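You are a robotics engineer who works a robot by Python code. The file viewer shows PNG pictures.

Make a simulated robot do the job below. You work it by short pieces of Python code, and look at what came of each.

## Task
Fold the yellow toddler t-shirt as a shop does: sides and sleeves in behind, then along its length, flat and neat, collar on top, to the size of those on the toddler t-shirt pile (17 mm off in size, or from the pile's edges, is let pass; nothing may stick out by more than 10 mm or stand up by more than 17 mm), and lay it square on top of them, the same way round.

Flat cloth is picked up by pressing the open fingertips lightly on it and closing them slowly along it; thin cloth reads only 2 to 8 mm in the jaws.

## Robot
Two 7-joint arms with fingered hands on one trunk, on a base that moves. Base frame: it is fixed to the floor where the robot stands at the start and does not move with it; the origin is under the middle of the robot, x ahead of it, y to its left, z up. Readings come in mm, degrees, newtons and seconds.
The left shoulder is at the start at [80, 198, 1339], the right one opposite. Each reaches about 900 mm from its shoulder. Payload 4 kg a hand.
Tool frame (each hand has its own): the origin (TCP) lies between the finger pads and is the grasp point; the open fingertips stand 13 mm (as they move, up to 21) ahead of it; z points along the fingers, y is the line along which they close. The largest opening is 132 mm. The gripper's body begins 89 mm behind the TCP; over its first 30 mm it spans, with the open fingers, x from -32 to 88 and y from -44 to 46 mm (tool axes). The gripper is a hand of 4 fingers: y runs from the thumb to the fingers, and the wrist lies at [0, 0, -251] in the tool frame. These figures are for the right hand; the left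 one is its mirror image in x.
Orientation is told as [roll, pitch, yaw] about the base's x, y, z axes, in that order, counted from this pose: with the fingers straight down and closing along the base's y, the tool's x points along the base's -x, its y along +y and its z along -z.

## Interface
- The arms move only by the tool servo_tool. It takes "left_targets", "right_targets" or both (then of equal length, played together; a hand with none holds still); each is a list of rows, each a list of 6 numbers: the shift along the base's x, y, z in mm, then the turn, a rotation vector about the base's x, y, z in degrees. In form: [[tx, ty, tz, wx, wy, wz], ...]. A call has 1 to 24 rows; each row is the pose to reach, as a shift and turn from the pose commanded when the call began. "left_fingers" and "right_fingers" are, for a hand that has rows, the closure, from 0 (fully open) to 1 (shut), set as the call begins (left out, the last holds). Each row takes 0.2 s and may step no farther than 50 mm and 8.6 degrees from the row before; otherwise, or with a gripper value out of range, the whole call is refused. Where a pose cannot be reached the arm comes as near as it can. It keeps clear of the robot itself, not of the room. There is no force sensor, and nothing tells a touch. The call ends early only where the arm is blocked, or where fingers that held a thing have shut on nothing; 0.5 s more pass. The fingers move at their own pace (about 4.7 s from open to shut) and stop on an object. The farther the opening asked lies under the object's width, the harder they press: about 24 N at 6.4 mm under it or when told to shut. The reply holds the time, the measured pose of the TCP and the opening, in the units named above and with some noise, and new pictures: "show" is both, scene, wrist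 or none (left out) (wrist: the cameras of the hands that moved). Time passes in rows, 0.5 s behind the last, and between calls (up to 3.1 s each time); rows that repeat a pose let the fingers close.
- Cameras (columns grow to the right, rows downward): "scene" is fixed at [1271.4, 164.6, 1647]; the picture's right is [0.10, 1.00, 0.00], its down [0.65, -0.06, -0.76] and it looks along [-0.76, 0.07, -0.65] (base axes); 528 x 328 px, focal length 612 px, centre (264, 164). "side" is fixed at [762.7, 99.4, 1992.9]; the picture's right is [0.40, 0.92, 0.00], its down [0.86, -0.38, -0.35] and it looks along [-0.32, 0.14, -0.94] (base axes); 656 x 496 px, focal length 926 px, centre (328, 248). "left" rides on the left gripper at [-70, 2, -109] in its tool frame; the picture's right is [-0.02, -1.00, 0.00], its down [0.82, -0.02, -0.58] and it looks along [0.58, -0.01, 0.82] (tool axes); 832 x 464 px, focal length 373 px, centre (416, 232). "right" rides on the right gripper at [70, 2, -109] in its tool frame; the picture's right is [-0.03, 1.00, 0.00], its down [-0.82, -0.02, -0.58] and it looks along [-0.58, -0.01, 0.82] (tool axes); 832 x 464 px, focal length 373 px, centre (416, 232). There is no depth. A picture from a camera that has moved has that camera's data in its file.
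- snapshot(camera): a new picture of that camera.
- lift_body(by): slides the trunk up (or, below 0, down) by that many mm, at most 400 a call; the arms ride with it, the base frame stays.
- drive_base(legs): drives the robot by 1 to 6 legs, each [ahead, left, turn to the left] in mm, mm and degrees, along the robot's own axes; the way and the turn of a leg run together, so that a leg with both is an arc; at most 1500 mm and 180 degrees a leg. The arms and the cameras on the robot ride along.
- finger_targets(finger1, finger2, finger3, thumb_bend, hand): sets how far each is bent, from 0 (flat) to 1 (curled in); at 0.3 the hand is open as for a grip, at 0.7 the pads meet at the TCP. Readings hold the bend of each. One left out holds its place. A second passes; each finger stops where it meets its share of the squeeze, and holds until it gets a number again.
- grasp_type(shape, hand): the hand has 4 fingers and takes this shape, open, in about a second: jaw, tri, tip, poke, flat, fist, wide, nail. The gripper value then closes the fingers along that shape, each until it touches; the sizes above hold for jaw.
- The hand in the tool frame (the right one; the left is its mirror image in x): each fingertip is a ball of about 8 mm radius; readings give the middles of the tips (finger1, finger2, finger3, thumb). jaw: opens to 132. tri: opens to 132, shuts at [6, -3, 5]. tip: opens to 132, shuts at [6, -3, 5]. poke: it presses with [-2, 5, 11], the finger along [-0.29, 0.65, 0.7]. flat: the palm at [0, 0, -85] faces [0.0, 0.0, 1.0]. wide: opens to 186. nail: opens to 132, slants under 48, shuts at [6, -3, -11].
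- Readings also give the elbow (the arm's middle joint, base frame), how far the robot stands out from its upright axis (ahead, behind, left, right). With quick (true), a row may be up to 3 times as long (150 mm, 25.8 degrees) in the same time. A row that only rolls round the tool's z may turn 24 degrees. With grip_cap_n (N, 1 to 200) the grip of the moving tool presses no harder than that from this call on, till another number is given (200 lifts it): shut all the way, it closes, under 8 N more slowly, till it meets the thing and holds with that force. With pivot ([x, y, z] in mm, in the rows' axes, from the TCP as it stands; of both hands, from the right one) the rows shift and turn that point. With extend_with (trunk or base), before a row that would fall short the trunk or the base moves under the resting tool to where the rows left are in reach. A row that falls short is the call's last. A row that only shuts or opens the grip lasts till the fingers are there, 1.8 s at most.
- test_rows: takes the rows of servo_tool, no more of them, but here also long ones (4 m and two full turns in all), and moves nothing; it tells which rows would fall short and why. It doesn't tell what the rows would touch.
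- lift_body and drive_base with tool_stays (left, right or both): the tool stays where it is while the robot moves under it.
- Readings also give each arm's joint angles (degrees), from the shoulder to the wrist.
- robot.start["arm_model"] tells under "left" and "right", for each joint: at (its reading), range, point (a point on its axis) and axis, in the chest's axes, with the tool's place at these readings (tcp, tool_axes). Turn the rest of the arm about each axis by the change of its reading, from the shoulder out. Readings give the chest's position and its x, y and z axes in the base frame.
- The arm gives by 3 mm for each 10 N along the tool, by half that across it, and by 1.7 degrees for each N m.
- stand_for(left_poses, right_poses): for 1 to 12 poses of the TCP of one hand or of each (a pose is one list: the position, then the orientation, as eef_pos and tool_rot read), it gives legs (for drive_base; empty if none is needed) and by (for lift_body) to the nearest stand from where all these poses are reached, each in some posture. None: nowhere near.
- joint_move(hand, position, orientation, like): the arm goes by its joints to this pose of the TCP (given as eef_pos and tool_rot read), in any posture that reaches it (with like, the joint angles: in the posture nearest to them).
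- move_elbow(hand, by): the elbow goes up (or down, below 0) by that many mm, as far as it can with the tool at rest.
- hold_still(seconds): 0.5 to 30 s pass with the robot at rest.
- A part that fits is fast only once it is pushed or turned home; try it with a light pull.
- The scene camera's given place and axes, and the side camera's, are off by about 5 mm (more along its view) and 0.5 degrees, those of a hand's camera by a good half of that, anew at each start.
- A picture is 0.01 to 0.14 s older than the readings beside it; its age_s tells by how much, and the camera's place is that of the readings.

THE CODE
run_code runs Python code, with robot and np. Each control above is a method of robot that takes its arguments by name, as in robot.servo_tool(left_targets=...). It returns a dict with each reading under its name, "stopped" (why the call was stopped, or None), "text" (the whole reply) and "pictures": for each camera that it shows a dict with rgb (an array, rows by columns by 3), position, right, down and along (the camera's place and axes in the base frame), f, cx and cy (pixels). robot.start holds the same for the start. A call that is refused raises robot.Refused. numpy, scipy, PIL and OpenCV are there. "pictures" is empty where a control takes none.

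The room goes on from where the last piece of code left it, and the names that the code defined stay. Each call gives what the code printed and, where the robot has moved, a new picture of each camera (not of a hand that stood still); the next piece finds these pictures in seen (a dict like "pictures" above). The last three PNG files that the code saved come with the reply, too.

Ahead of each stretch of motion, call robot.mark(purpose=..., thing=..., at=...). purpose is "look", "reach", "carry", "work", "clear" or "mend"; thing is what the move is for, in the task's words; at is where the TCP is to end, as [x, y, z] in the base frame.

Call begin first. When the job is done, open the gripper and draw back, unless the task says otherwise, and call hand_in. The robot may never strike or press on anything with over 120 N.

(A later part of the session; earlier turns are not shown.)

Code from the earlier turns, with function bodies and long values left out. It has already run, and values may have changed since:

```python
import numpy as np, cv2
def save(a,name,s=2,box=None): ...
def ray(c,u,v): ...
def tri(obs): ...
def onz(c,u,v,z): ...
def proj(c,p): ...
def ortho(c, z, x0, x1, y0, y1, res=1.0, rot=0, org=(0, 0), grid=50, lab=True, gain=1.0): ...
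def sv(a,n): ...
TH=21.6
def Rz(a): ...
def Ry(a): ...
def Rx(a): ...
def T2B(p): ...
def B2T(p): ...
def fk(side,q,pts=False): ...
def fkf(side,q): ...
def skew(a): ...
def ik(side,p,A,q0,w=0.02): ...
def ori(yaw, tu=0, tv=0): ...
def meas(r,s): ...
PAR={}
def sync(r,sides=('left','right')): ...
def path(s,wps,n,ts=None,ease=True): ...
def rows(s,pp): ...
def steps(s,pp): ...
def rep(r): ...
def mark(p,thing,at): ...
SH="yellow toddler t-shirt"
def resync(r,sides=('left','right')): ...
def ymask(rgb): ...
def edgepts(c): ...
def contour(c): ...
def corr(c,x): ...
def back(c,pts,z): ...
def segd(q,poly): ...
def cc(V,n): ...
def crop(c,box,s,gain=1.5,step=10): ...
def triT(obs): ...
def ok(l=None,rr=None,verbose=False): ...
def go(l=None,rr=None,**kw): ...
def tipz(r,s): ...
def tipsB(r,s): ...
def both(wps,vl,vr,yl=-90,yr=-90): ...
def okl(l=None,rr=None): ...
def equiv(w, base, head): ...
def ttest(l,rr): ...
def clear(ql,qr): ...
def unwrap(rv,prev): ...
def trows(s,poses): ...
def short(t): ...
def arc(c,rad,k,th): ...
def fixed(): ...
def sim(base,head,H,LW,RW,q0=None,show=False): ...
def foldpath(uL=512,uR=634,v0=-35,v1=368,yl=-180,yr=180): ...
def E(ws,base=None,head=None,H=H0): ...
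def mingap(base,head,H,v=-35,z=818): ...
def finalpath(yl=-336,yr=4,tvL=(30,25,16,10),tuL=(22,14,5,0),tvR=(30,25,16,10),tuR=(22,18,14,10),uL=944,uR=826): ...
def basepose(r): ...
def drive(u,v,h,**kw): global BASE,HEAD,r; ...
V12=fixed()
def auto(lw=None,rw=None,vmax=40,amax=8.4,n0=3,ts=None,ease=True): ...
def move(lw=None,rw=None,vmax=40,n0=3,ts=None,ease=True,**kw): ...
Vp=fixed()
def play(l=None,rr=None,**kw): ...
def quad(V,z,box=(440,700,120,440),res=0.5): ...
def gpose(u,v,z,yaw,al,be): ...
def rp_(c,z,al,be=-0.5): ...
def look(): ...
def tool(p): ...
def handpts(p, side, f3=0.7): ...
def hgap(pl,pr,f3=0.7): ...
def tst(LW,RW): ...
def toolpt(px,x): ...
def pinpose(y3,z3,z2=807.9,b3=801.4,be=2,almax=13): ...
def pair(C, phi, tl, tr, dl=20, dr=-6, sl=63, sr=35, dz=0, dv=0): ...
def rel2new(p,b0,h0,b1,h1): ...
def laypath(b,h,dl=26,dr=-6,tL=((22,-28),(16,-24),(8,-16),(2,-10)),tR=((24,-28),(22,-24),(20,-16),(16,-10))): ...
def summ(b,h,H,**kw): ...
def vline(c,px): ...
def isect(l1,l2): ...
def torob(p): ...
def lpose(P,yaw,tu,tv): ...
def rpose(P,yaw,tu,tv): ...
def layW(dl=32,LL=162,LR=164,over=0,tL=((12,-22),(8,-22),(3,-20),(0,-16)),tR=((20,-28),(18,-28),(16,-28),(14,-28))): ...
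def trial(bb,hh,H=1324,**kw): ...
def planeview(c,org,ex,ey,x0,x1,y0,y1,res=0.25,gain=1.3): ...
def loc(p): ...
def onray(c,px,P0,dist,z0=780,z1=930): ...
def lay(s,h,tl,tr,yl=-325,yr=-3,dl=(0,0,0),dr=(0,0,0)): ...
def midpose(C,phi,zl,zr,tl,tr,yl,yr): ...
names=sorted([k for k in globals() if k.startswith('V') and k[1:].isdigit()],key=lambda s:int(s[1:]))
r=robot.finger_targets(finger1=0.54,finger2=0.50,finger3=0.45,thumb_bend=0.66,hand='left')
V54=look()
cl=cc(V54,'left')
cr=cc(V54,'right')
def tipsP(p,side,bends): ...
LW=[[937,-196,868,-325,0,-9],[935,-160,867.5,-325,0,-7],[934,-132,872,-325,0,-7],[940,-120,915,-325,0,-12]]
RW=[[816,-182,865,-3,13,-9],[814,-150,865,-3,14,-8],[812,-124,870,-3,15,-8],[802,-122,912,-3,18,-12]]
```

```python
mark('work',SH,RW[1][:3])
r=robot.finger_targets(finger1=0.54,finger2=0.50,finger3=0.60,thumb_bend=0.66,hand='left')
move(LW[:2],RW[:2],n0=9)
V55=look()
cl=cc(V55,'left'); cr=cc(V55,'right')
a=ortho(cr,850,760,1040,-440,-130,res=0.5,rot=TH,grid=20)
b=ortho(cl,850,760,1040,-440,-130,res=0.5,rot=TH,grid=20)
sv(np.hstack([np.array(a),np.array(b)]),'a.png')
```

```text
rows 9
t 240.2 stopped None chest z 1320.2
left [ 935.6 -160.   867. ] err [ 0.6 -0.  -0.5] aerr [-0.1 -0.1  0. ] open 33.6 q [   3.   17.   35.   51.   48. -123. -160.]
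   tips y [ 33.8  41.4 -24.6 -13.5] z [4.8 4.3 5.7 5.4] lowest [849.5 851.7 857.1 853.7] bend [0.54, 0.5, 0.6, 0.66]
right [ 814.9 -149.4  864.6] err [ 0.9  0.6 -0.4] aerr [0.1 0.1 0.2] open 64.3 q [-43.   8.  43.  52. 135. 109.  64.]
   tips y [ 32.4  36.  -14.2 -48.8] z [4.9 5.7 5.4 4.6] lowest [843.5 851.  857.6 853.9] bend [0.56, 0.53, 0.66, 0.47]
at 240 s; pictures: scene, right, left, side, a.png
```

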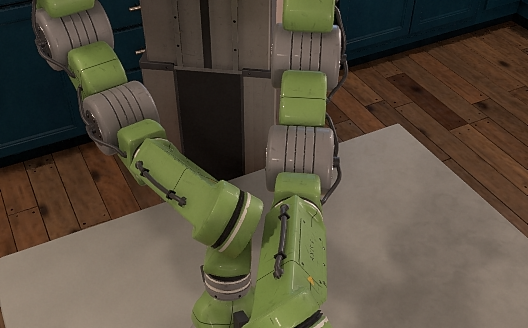

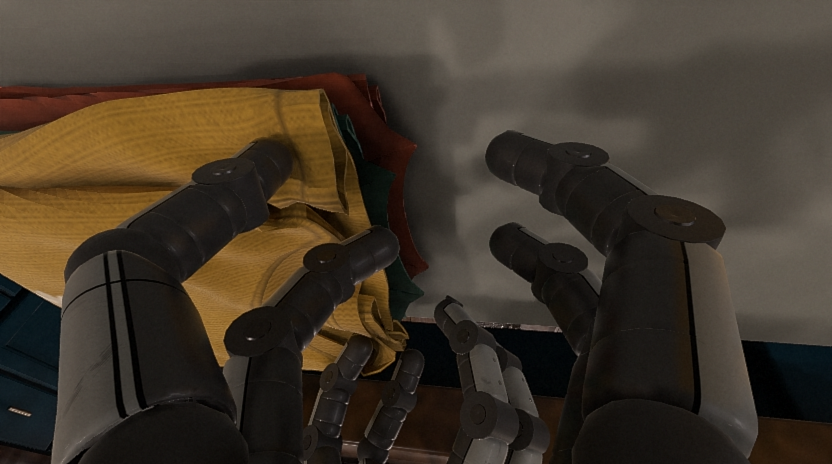

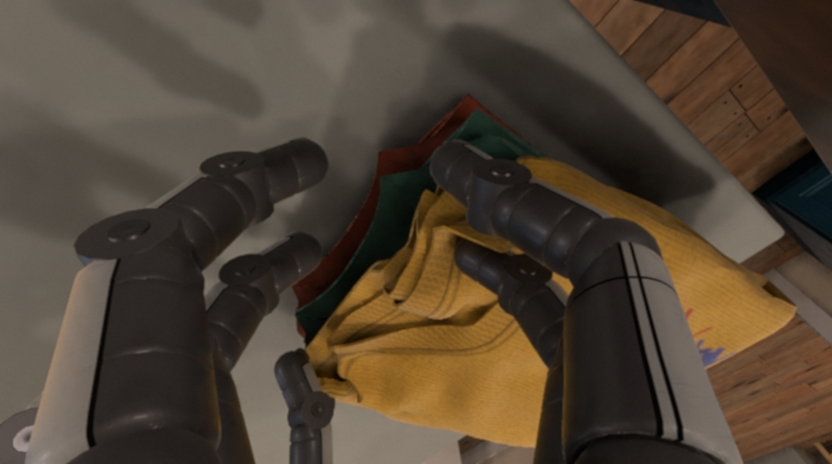

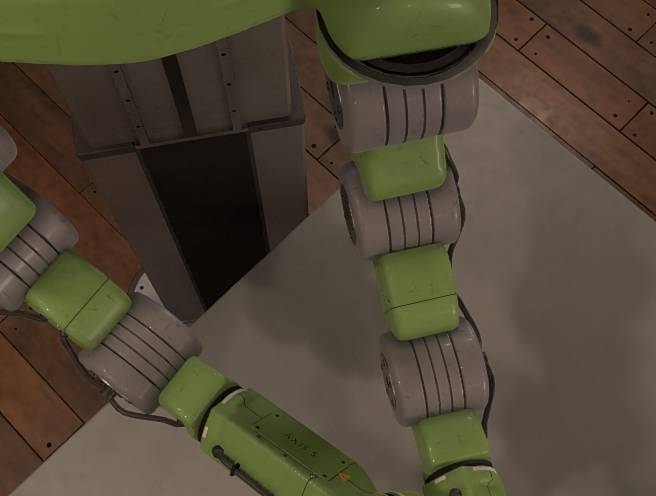

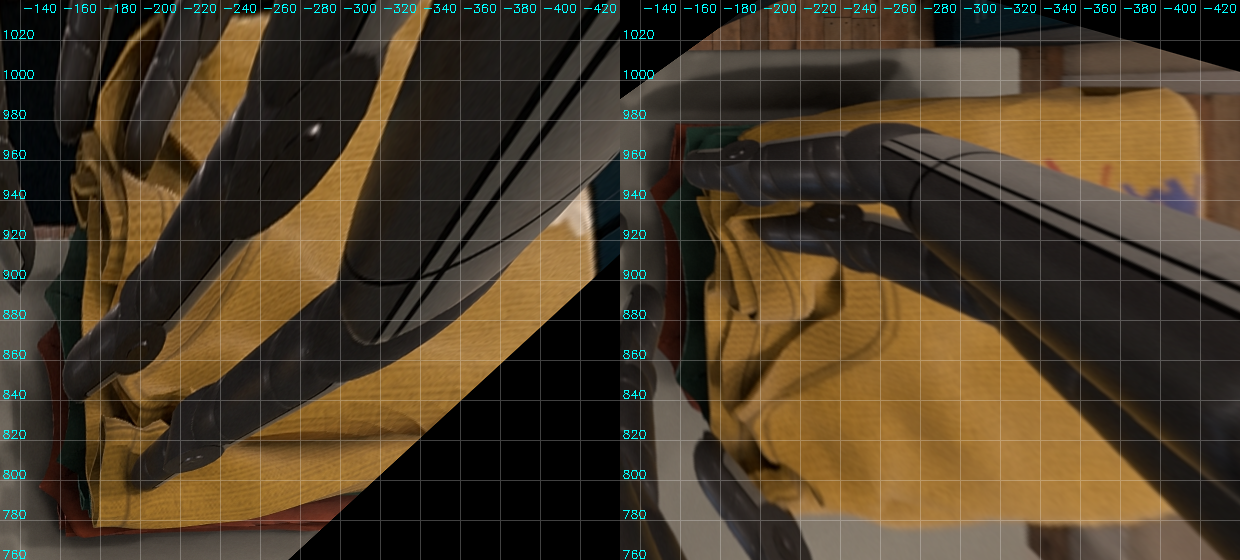

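```python
LW2=[[934,-132,870,-325,0,-7],[945,-125,905,-325,0,-12],[965,-165,955,-325,0,-16]]
RW2=[[812,-124,868,-3,15,-8],[802,-124,903,-3,18,-12],[805,-175,950,-3,18,-16]]
print(tst(LW2,RW2))
mark('clear',SH,RW2[-1][:3])
move(LW2,RW2,n0=10,lf=0.25,rf=0.25) if False else None
```

```text
(True, 'every row is in reach')
at 240 s; pictures: scene, side
```

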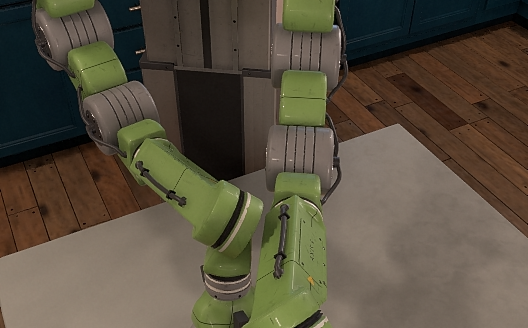

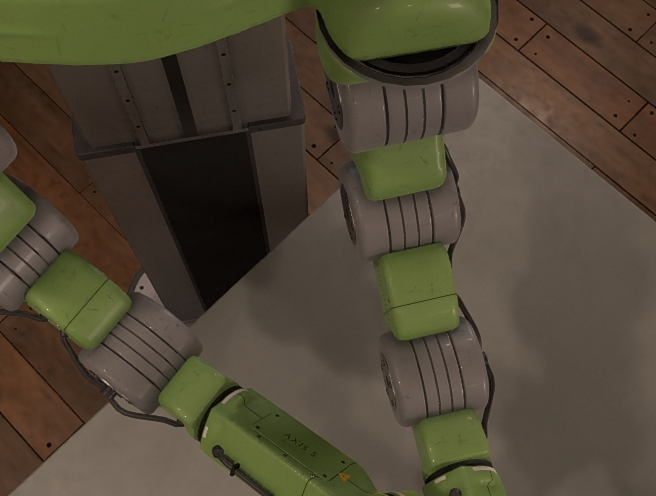

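```python
LW2=[[934,-134,869,-325,0,-7],[945,-130,910,-325,0,-9],[965,-205,965,-325,0,-12]]
RW2=[[812,-126,867,-3,15,-8],[802,-128,908,-3,17,-10],[805,-235,960,-3,14,-10]]
print(tst(LW2,RW2))
mark('clear',SH,RW2[-1][:3])
move(LW2,RW2,n0=14,lf=0.0,rf=0.0)
V56=look()
cl=cc(V56,'left'); cr=cc(V56,'right')
a=ortho(cr,850,750,1030,-440,-130,res=0.5,rot=TH,grid=20)
b=ortho(cl,850,750,1030,-440,-130,res=0.5,rot=TH,grid=20)
sv(np.hstack([np.array(a),np.array(b)]),'a.png')
```

```text
(True, 'every row is in reach')
rows 14
t 243.5 stopped None chest z 1320.2
left [ 965.7 -205.2  964. ] err [ 0.7 -0.2 -1. ] aerr [ 0.1 -0.1 -0.1] open 131.9 q [   2.   28.   40.   42.   57. -130. -153.]
   tips y [ 74.4  73.7 -74.2 -74. ] z [5.3 5.3 4.9 5.7] lowest [936.1 940.5 965.8 960.8] bend [0.3, 0.3, 0.3, 0.3]
right [ 805.  -235.5  959.5] err [ 0.  -0.5 -0.5] aerr [ 0.2 -0.  -0.1] open 131.5 q [-34.   4.  57.  55. 126. 126.  44.]
   tips y [ 74.2  74.1 -74.1 -73.7] z [6.6 6.  5.7 5.5] lowest [929.  938.5 962.3 953.5] bend [0.3, 0.3, 0.3, 0.3]
at 243 s; pictures: scene, right, left, side, a.png
```

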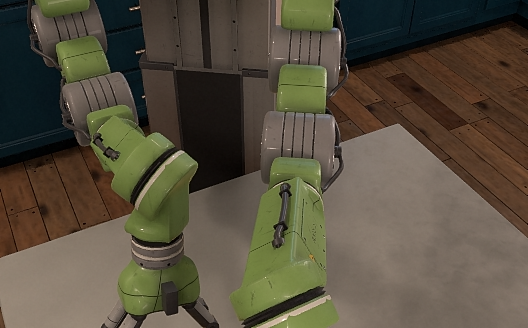

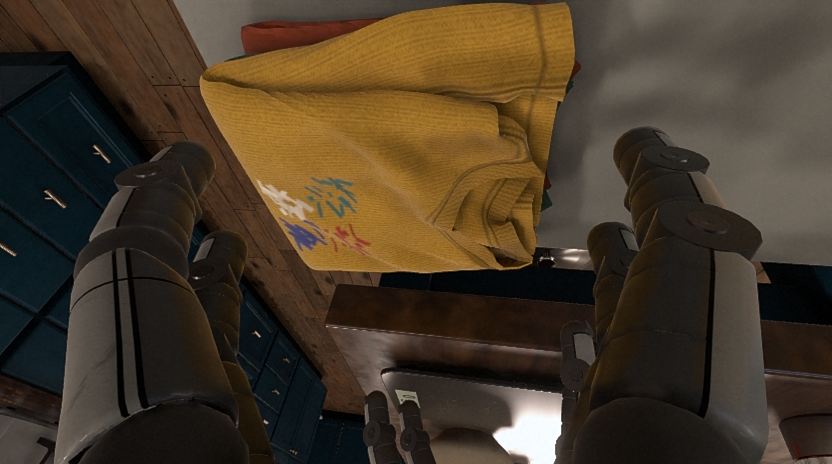

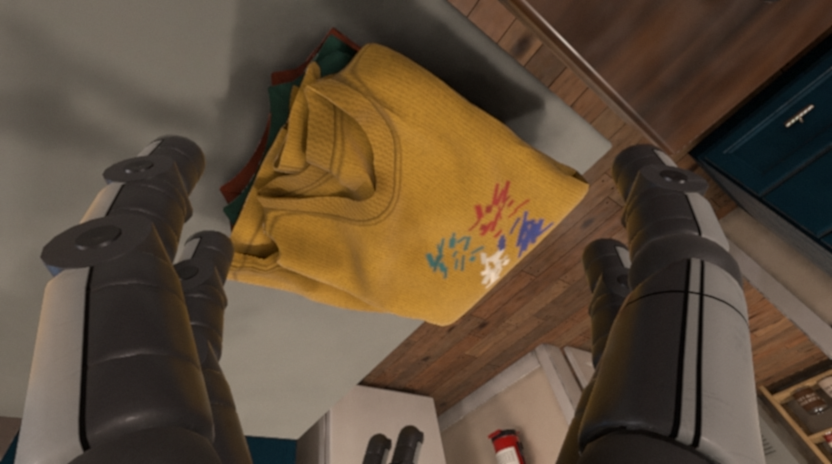

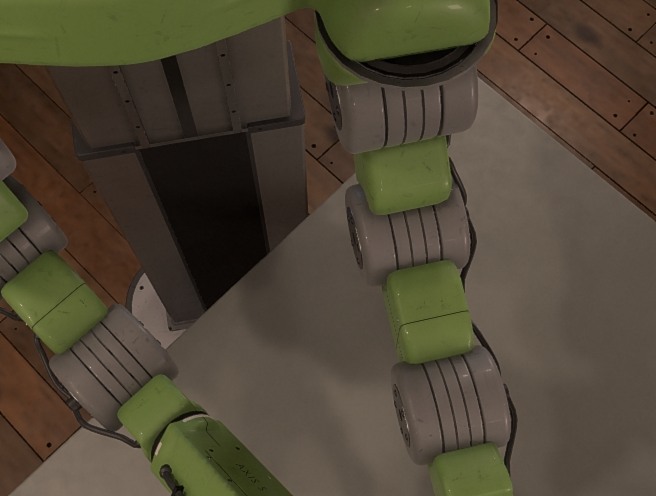

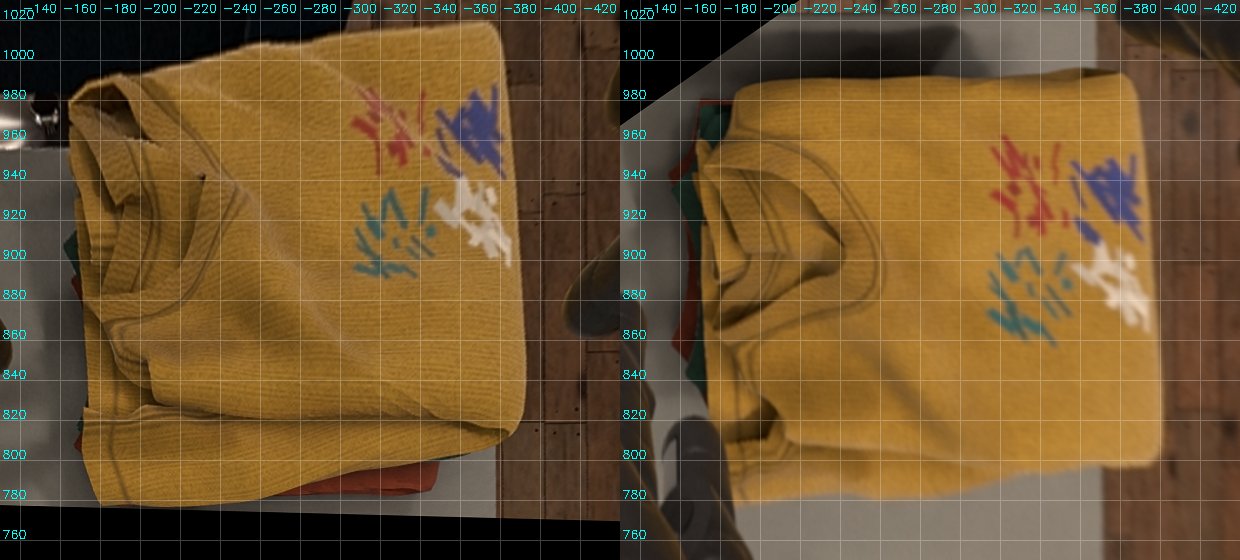

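```python
print(B2T(cl['position']).round(0),B2T(cr['position']).round(0))
sv(crop(cl,(210,15,610,340),3,gain=1.3,step=20),'a.png')
sv(crop(cr,(190,0,600,290),3,gain=1.4,step=20),'b.png')
```

```text
[1026. -146. 1062.] [ 710. -215. 1046.]
at 243 s; pictures: a.png, b.png
```

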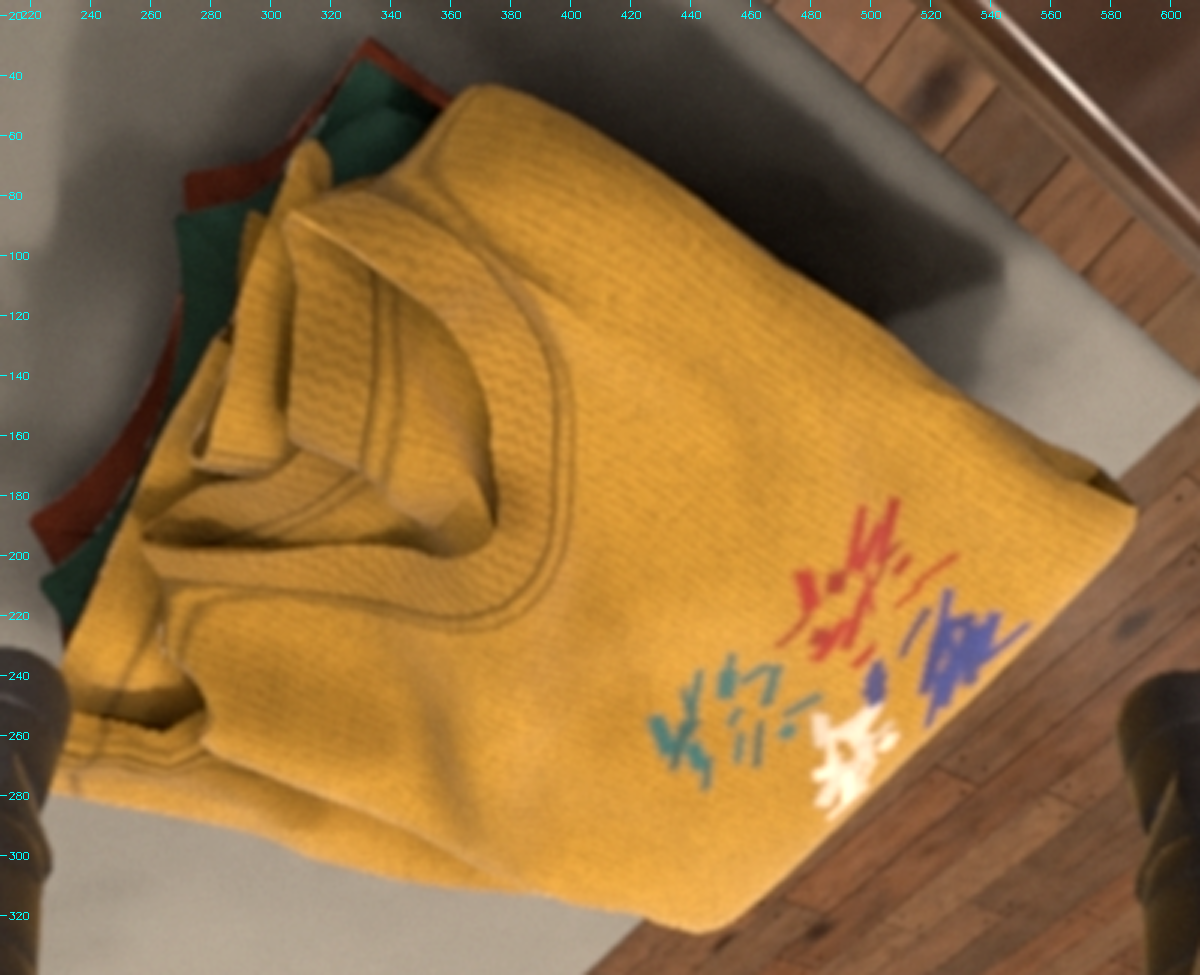

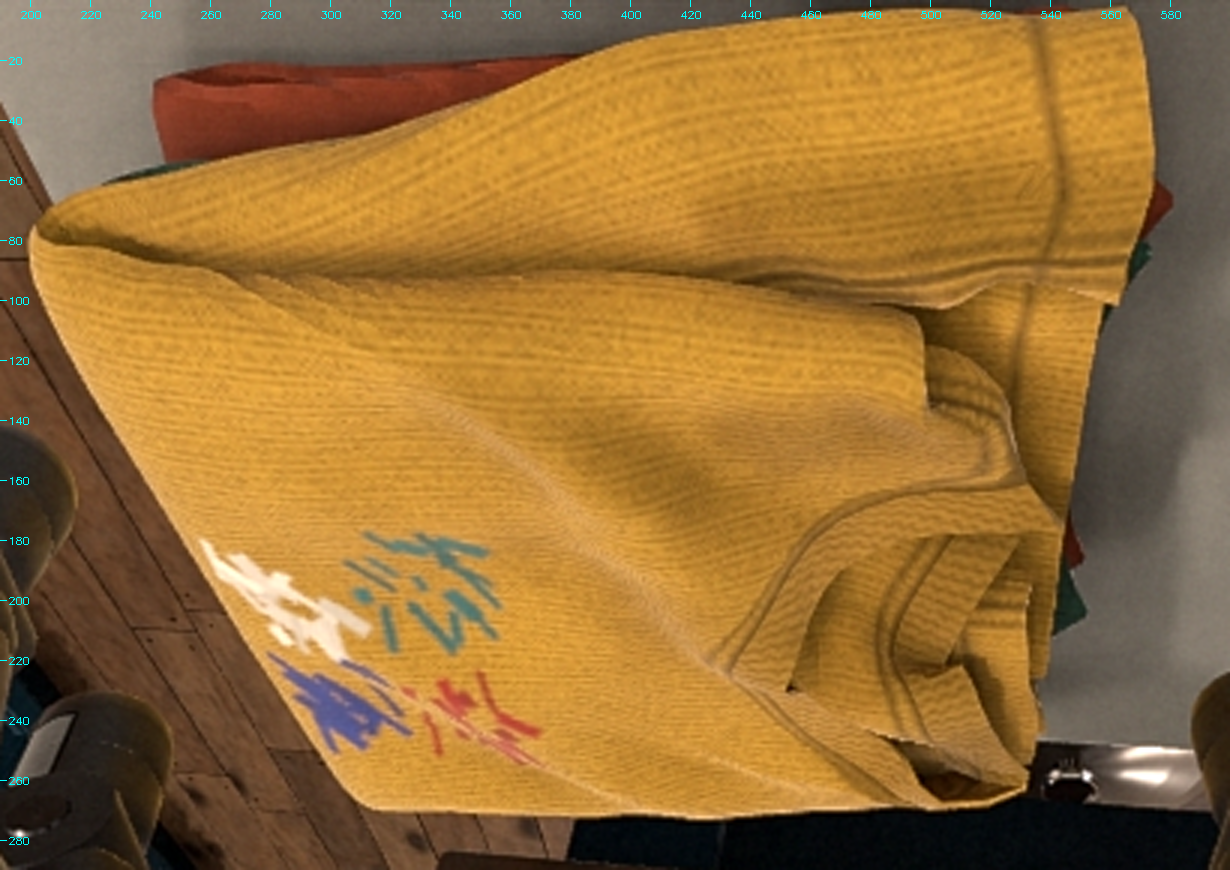

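```python
M={'near collar tip':((258,196),(545,174)),'far collar tip':((306,87),(533,257)),'front neck kink':((375,190),(453,230)),
'back collar kink':((307,162),(511,222)),'near shoulder':((279,262),(497,107)),'far fold':((588,185),(312,268)),'near fold':((445,325),(200,80)),
'teal1':((427,255),(352,184)),'teal2':((445,277),(312,178)),'teal3':((454,234),(355,212)),'teal4':((469,238),(340,217)),
'red2':((470,230),(351,224)),'red1':((508,181),(368,255)),'blue':((519,256),(281,218)),'blue2':((526,212),(326,243)),'flap inner':((233,254),(562,101)),'flap seam':((246,255),(533,95)),'farflap':((275,168),(532,196)),
'shoulder kink':((264,222),(529,150)),'white':((487,288),(257,180))}
for k,(a_,b_) in M.items():
    print(k,triT([(cl,*a_),(cr,*b_)]))
for z in (830,836,842,848,854): print(z,back(cr,[(565,3),(480,4),(400,14),(320,43),(240,56),(574,50)],z)[:,:2].round(0).tolist(),back(cl,[(228,279),(290,291),(340,307),(372,43),(470,102),(560,166)],z)[:,:2].round(0).tolist())
```

```text
near collar tip (array([ 871.1, -174.8,  859.3]), [1.3, 1.3])
far collar tip (array([ 951.5, -169.2,  864.3]), [0.9, 0.9])
front neck kink (array([ 918.5, -231.2,  870.3]), [1.2, 1.2])
back collar kink (array([ 912. , -189.7,  864.3]), [0.1, 0.1])
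near shoulder (array([ 823.9, -208.7,  861.4]), [1.5, 1.5])
far fold (array([ 995.2, -364.7,  863.7]), [0.3, 0.3])
near fold (array([ 811. , -381.3,  859.1]), [1.8, 1.8])
teal1 (array([ 883.6, -301.8,  864.1]), [1.0, 1.0])
teal2 (array([ 874.4, -326.4,  869.7]), [0.9, 0.9])
teal3 (array([ 911.5, -305.3,  865. ]), [1.3, 1.3])
teal4 (array([ 915.3, -317. ,  867.4]), [0.8, 0.8])
red2 (array([ 922.3, -310.3,  868.3]), [1.7, 1.7])
red1 (array([ 966.9, -305.8,  864.9]), [2.1, 2.1])
blue (array([ 920.9, -367.4,  867.8]), [1.1, 1.1])
blue2 (array([ 954.4, -340.2,  864.2]), [1.3, 1.3])
flap inner (array([ 818.8, -177.3,  863.3]), [2.4, 2.4])
flap seam (array([ 817.9, -188.7,  858.6]), [0.5, 0.5])
farflap (array([ 893.7, -177.5,  855.9]), [0.2, 0.2])
shoulder kink (array([ 853. , -186.6,  859.3]), [0.6, 0.6])
white (array([ 879.7, -369.8,  869. ]), [1.3, 1.3])
830 [[784.0, -178.0], [784.0, -220.0], [788.0, -262.0], [802.0, -312.0], [810.0, -367.0], [808.0, -168.0]] [[754.0, -192.0], [762.0, -244.0], [760.0, -296.0], [982.0, -194.0], [988.0, -267.0], [989.0, -364.0]]
836 [[782.0, -179.0], [782.0, -220.0], [786.0, -261.0], [800.0, -309.0], [807.0, -363.0], [805.0, -169.0]] [[761.0, -190.0], [768.0, -241.0], [766.0, -292.0], [983.0, -193.0], [989.0, -264.0], [990.0, -359.0]]
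842 [[780.0, -180.0], [780.0, -219.0], [783.0, -260.0], [797.0, -307.0], [804.0, -359.0], [802.0, -171.0]] [[768.0, -189.0], [775.0, -239.0], [773.0, -289.0], [984.0, -191.0], [990.0, -260.0], [991.0, -353.0]]
848 [[778.0, -181.0], [778.0, -219.0], [781.0, -258.0], [795.0, -304.0], [801.0, -355.0], [800.0, -172.0]] [[775.0, -188.0], [782.0, -236.0], [780.0, -285.0], [985.0, -190.0], [991.0, -257.0], [992.0, -348.0]]
854 [[776.0, -182.0], [776.0, -219.0], [779.0, -257.0], [792.0, -301.0], [799.0, -350.0], [797.0, -173.0]] [[782.0, -187.0], [789.0, -234.0], [787.0, -281.0], [986.0, -189.0], [992.0, -254.0], [993.0, -342.0]]
at 243 s; pictures: none, as the robot has not moved
```

```python
from PIL import Image, ImageDraw
ims=[]
for k in names:
    V=globals()[k]
    if isinstance(V,dict) and 'side' in V and 14<=int(k[1:])<=29:
        im=Image.fromarray(V['side']['rgb']).resize((328,248)); ImageDraw.Draw(im).text((5,5),k,fill=(0,255,255)); ims.append(np.array(im))
while len(ims)%4: ims.append(np.zeros_like(ims[0]))
sv(np.vstack([np.hstack(ims[i:i+4]) for i in range(0,len(ims),4)]),'a.png')
sv(crop(cr,(380,0,590,190),5,gain=1.5,step=20),'b.png')
```

```text
at 243 s; pictures: a.png, b.png
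```

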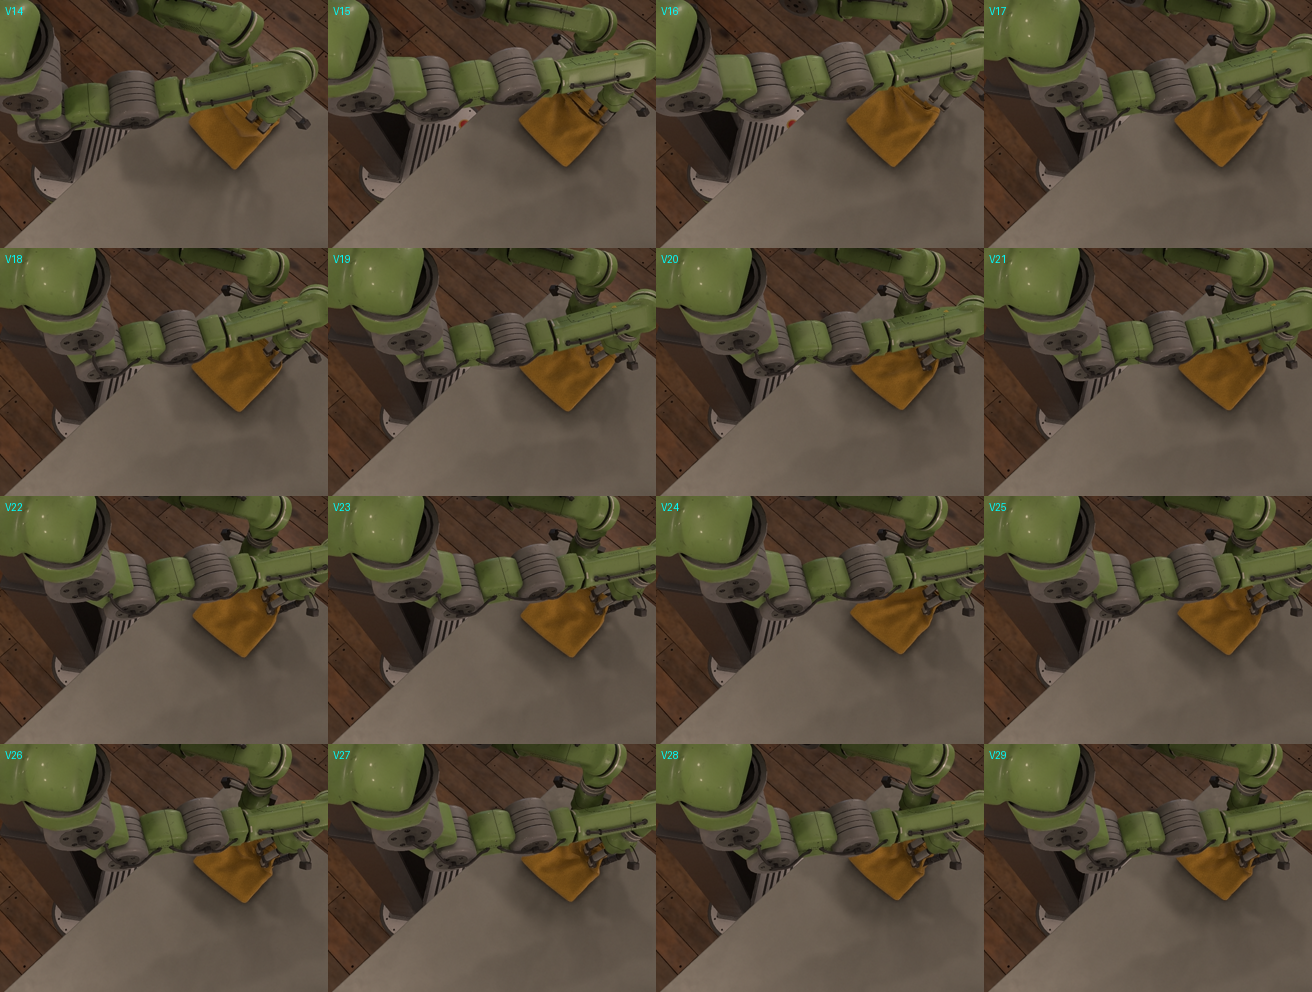

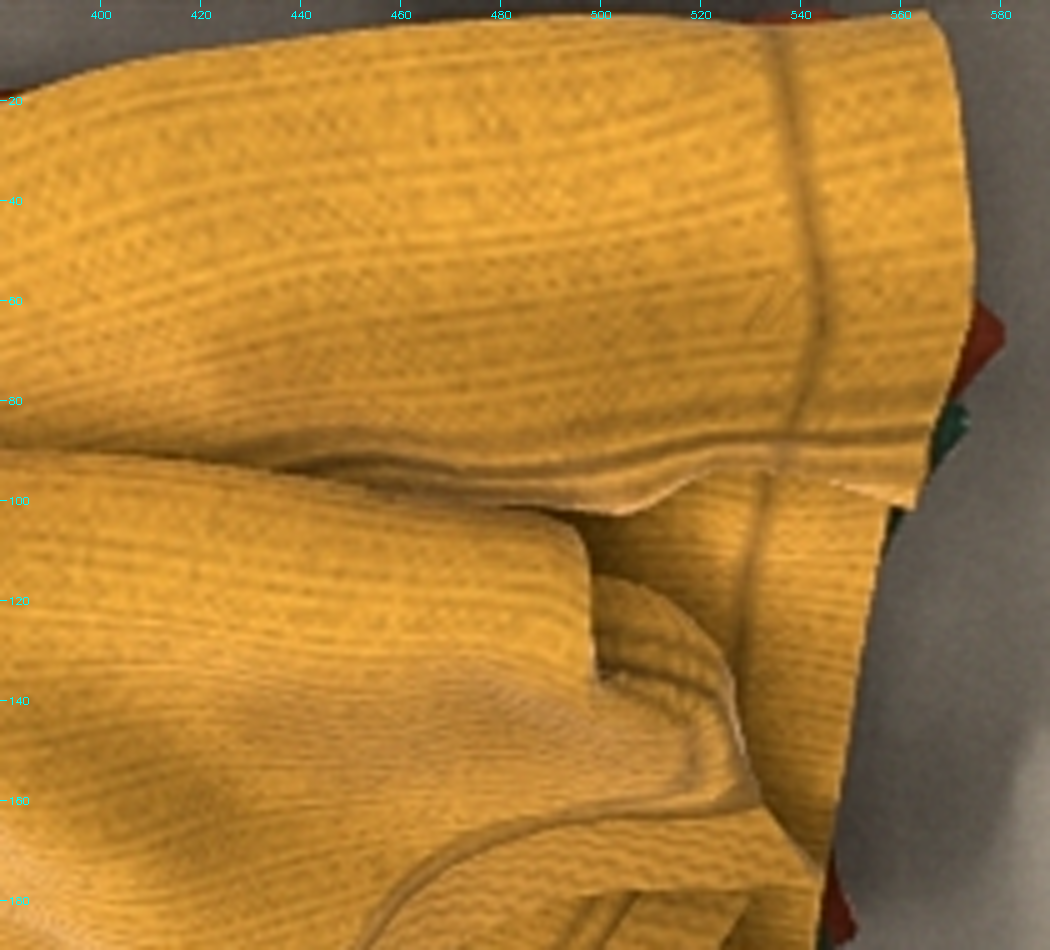

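```python
allv=[k for k in globals() if isinstance(globals()[k],dict) and 'side' in globals()[k] and isinstance(globals()[k]['side'],dict) and 'rgb' in globals()[k]['side']]
print(allv)
sel=[k for k in allv if not(k.startswith('V') and k[1:].isdigit() and int(k[1:])>=14)][-24:]
ims=[]
for k in sel:
    V=globals()[k]
    im=Image.fromarray(V['side']['rgb']).resize((262,198)); ImageDraw.Draw(im).text((5,5),k,fill=(0,255,255)); ims.append(np.array(im))
while len(ims)%6: ims.append(np.zeros_like(ims[0]))
sv(np.vstack([np.hstack(ims[i:i+6]) for i in range(0,len(ims),6)]),'a.png')
```

```text
['seen', 'V0', 'V1', 'V3', 'V5', 'V6', 'V8', 'V9', 'V10', 'V11', 'V12', 'Vp', 'V13', 'Vq', 'V14', 'V15', 'V16', 'V17', 'V18', 'V19', 'V20', 'V21', 'V22', 'V23', 'V24', 'V25', 'V26', 'V27', 'V', 'V28', 'V29', 'V30', 'V31', 'V32', 'V33', 'V34', 'V35', 'V36', 'V37', 'V38', 'V39', 'V40', 'V41', 'V42', 'V43', 'V44', 'V45', 'V46', 'V47', 'V48', 'V49', 'V50', 'V51', 'V52', 'V53', 'V54', 'V55', 'V56']
at 243 s; pictures: a.png
```

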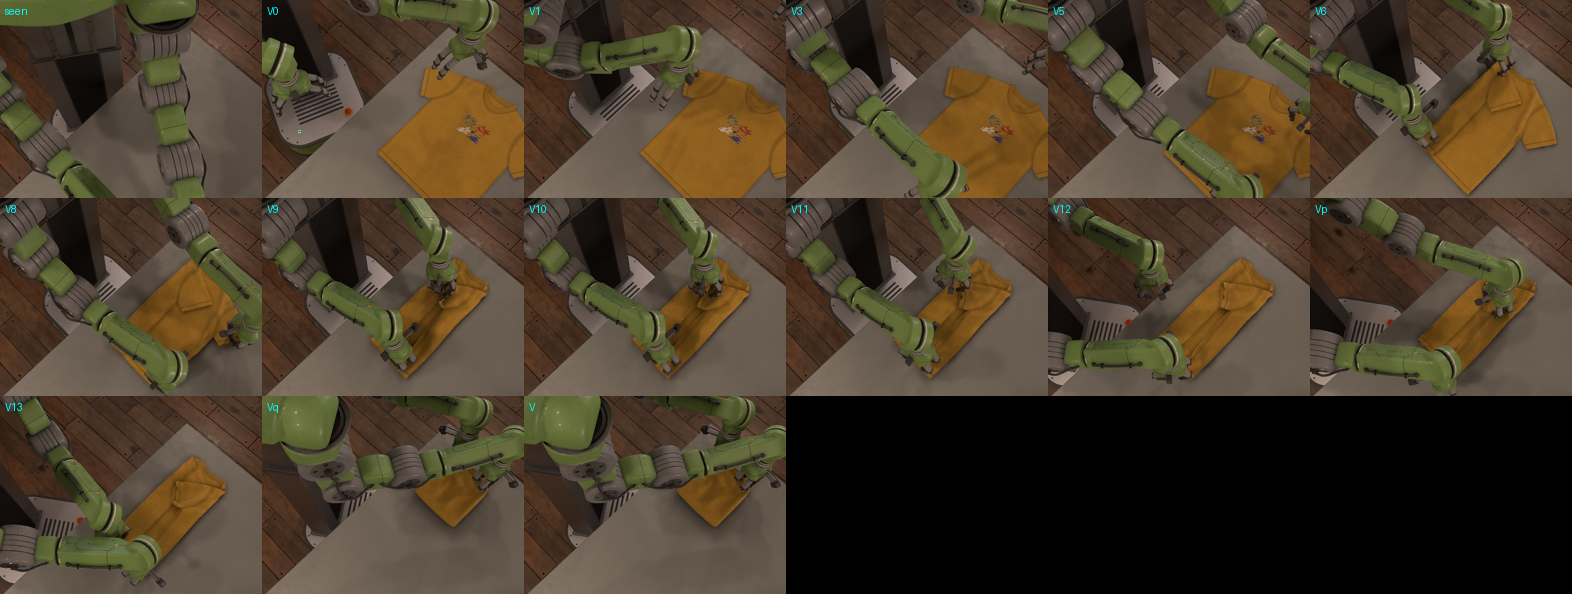

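```python
o=[np.array(ortho(cc(V_,'side'),808,400,700,-60,450,res=0.6,rot=TH,grid=20,gain=1.5)) for V_ in (V12,Vp)]
sv(np.vstack(o),'a.png')
o=[np.array(ortho(cc(V_,'scene'),808,400,700,-60,450,res=0.6,rot=TH,grid=20,gain=1.5)) for V_ in (V12,Vp)]
sv(np.vstack(o),'b.png')
```

```text
at 243 s; pictures: a.png, b.png
```

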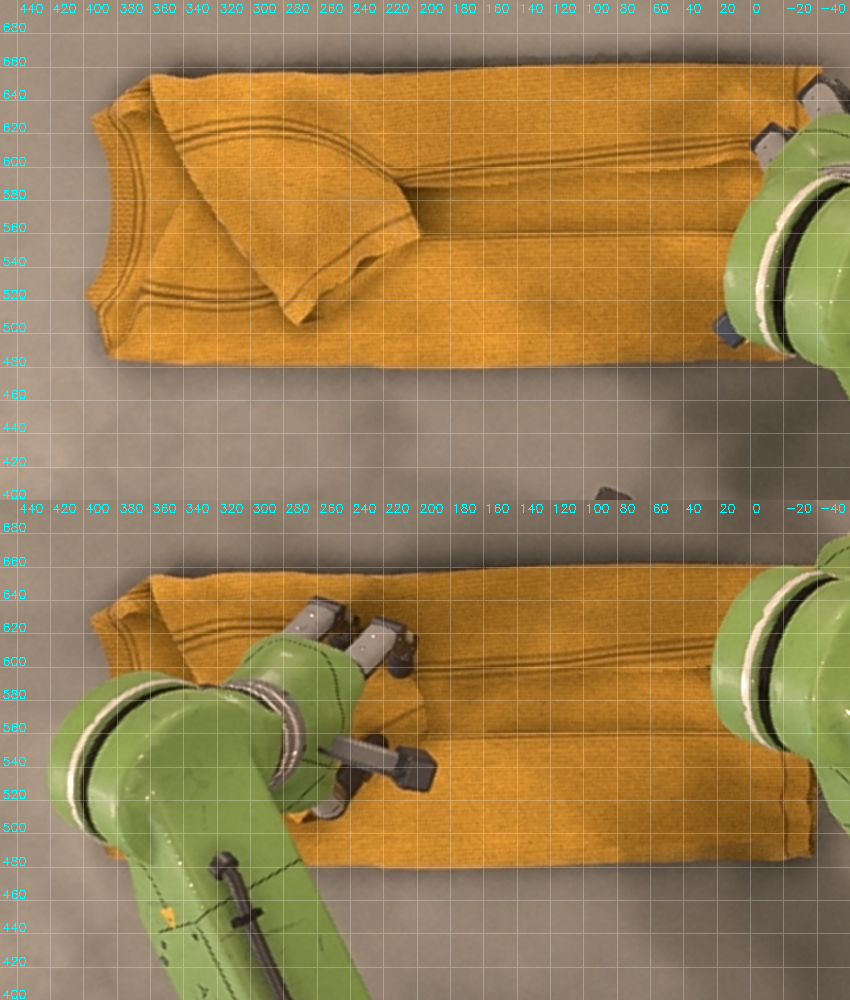

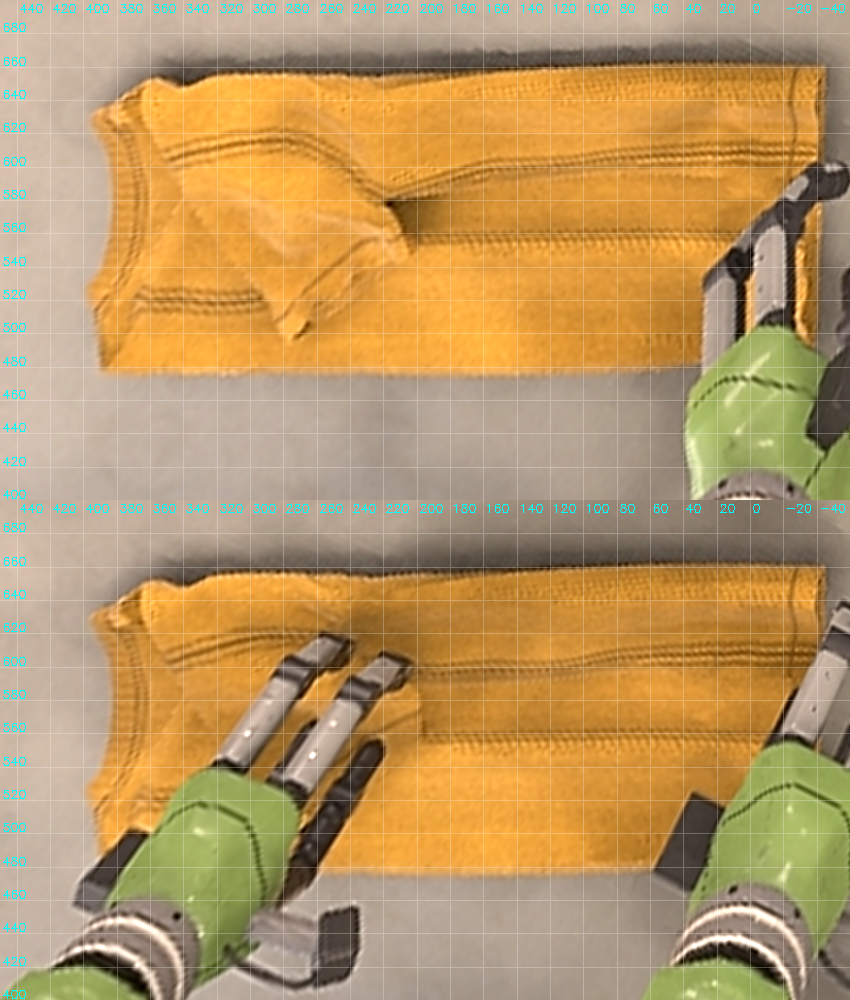

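```python
sv(crop(cl,(215,130,345,300),6,gain=1.5,step=10),'a.png')
sv(crop(cr,(460,80,580,230),6,gain=1.7,step=10),'b.png')
```

```text
at 243 s; pictures: a.png, b.png
```

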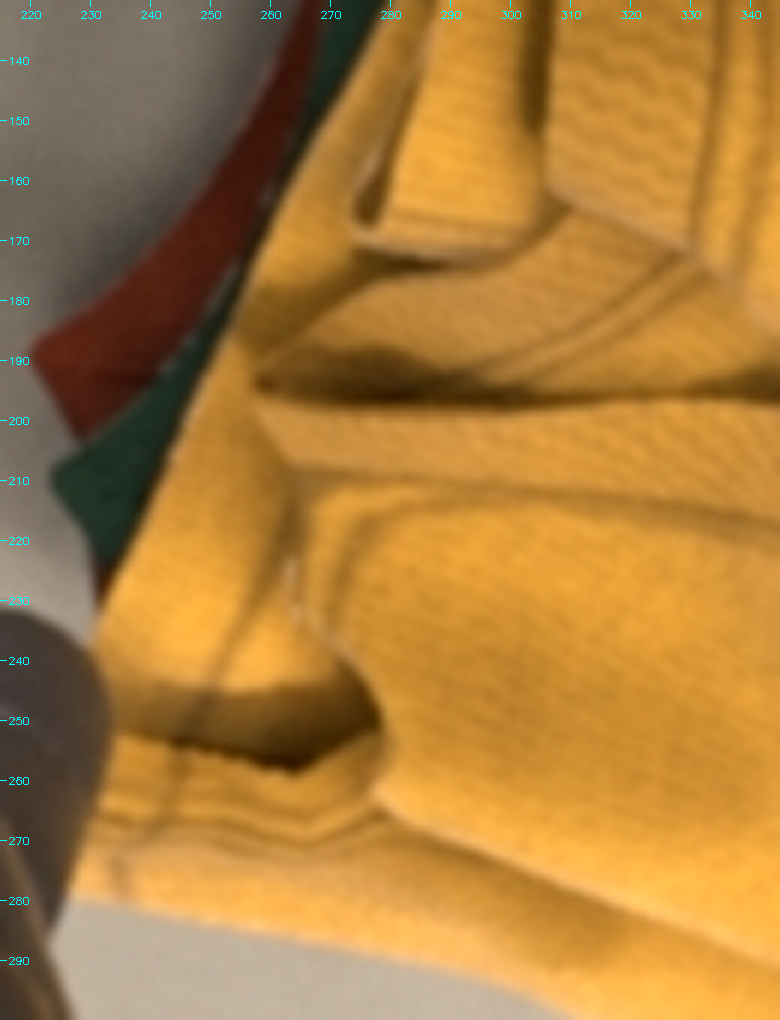

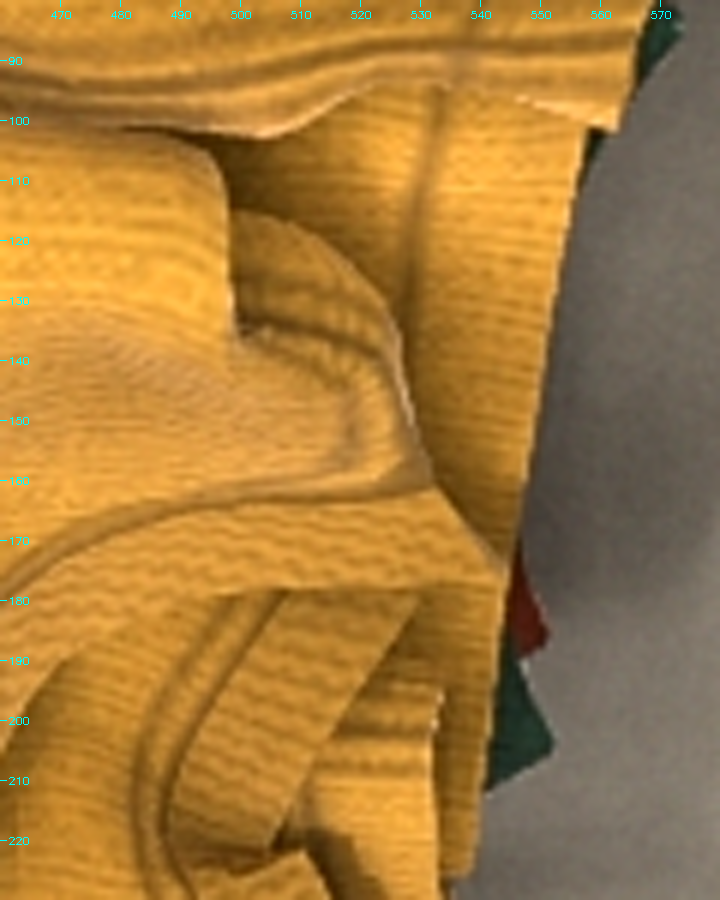

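```python
print('collar base',triT([(cl,264,208),(cr,531,161)]),'kink',triT([(cl,270,236),(cr,499,135)]),triT([(cl,264,228),(cr,523,137)]))
for z in (836,840,844,848):
    print(z,back(cl,[(231,235),(242,210),(253,187),(265,158),(277,135)],z)[:,:2].round(1).tolist(),back(cr,[(557,101),(552,135),(546,170),(542,200),(538,225)],z)[:,:2].round(1).tolist())
def aim(az,tilt,ydir_sign=1):
    # fingers point along azimuth az (deg from +u), leaning 'tilt' from straight down; returns yaw,tu,tv with tool y in the lean plane
    z=np.array([np.cos(np.radians(az))*np.sin(np.radians(tilt)),np.sin(np.radians(az))*np.sin(np.radians(tilt)),-np.cos(np.radians(tilt))])
    tu=np.degrees(np.arcsin(z[0])); tv=np.degrees(np.arctan2(z[1],-z[2]))
    return tu,tv
def bestyaw(tu,tv,y0,roll=0):
    ys=np.arange(y0-60,y0+60,0.5); e=[abs(ori(y,tu,tv)[2,0]-np.sin(np.radians(roll))) for y in ys]
    return ys[int(np.argmin(e))]
tu,tv=aim(-55,52); yw=bestyaw(tu,tv,-325); print(tu,tv,yw,ori(yw,tu,tv).round(2))
Q={'left':np.array(r['left_joint angles']),'right':np.array(r['right_joint angles'])}
def ppose(P,o,loc):
    return np.r_[np.array(P,float)-ori(*o)@np.array(loc,float),o]
oL=(yw,tu,tv)
pL=ppose((864,-191,857),oL,(18,0,5))
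oR=(90,40,0); print(ori(*oR).round(2))
pR=ppose((770,-238,846),oR,(0,9,5))
print(pL,pR)
LWt=[PAR['left'],(PAR['left']+pL)/2+[0,30,0,0,0,0],pL,pL+[5,0,45,0,0,0],pL+[5,0,45,0,0,0],pL+[-40,8,5,0,0,0]]
RWt=[PAR['right'],(PAR['right']+pR)/2,pR+[-20,0,20,0,0,0],pR,pR+[40,0,10,0,0,0],pR+[-20,0,30,0,0,0]]
out,q=sim((321.1,22.4),-34.4,1320,LWt,RWt,show=True)
print([hgap(a_,b_)[0] for a_,b_ in zip(LWt,RWt)])
```

```text
collar base (array([ 862.7, -183.1,  857.3]), [0.0, 0.0]) kink (array([ 842.6, -200. ,  858.2]), [4.4, 4.4]) (array([ 845.7, -190.1,  856.5]), [0.3, 0.3])
836 [[809.9, -176.2], [836.6, -174.6], [859.3, -173.8], [884.8, -171.9], [904.0, -171.8]] [[834.6, -171.8], [858.4, -169.9], [887.3, -168.3], [916.7, -165.8], [945.2, -163.9]]
840 [[813.8, -175.7], [840.0, -174.1], [862.3, -173.3], [887.3, -171.5], [906.2, -171.3]] [[832.2, -172.6], [855.6, -170.8], [884.0, -169.2], [912.7, -166.8], [940.7, -164.9]]
844 [[817.6, -175.1], [843.3, -173.6], [865.2, -172.9], [889.8, -171.0], [908.4, -170.9]] [[829.9, -173.4], [852.7, -171.7], [880.6, -170.1], [908.8, -167.7], [936.3, -165.9]]
848 [[821.4, -174.6], [846.7, -173.1], [868.1, -172.4], [892.3, -170.6], [910.5, -170.4]] [[827.5, -174.3], [849.9, -172.5], [877.2, -171.0], [904.8, -168.7], [931.8, -166.9]]
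26.8710724380831 -46.35536750778992 -336.5 [[-0.8 -0.4  0.5]
 [-0.6  0.5 -0.7]
 [ 0.  -0.8 -0.6]]
[[-0.  -0.8  0.6]
 [-1.   0.   0. ]
 [-0.  -0.6 -0.8]]
[ 876.5 -177.4  860.  -336.5   26.9  -46.4] [ 773.7 -238.   855.6   90.    40.     0. ]
[ 965. -205.  965.] L [   2.   30.   38.   41.   57. -129. -154.] 0 0 563 R [-34.   5.  56.  54. 126. 125.  44.] 0 0 486 (51, 2, 3)
[ 921. -161.  913.] L [   8.    5.   21.   91.   55. -111. -170.] 0 0 453 R [-30. -12.  54.  69. 146. 101.   9.] 0 0 445 (102, 4, 4)
[ 876. -177.  860.] L [  -5.    1.  -12.  118.   27.  -71. -170.] 25 8 434 R [-25. -13.  21. 102. 162.  84. -33.] 0 0 410 (67, 4, 4)
[ 881. -177.  905.] L [  -1.    4.  -12.  124.   36.  -82. -170.] 19 6 407 R [-26.   6. -10. 113. 162.  82. -32.] 0 0 438 (75, 4, 4)
[ 881. -177.  905.] L [  -1.    4.  -12.  124.   36.  -82. -170.] 19 6 407 R [-27.  13. -10. 106. 162.  83. -32.] 0 0 464 (48, 4, 4)
[ 836. -169.  865.] L [  -7.   -5.  -12.  124.   26.  -69. -170.] 21 6 404 R [-25.   3.  -8. 120. 160.  90. -35.] 0 0 404 (52, 4, 4)
[np.float64(79.9), np.float64(91.4), np.float64(67.7), np.float64(55.7), np.float64(22.7), np.float64(39.9)]
at 243 s; pictures: none, as the robot has not moved
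```

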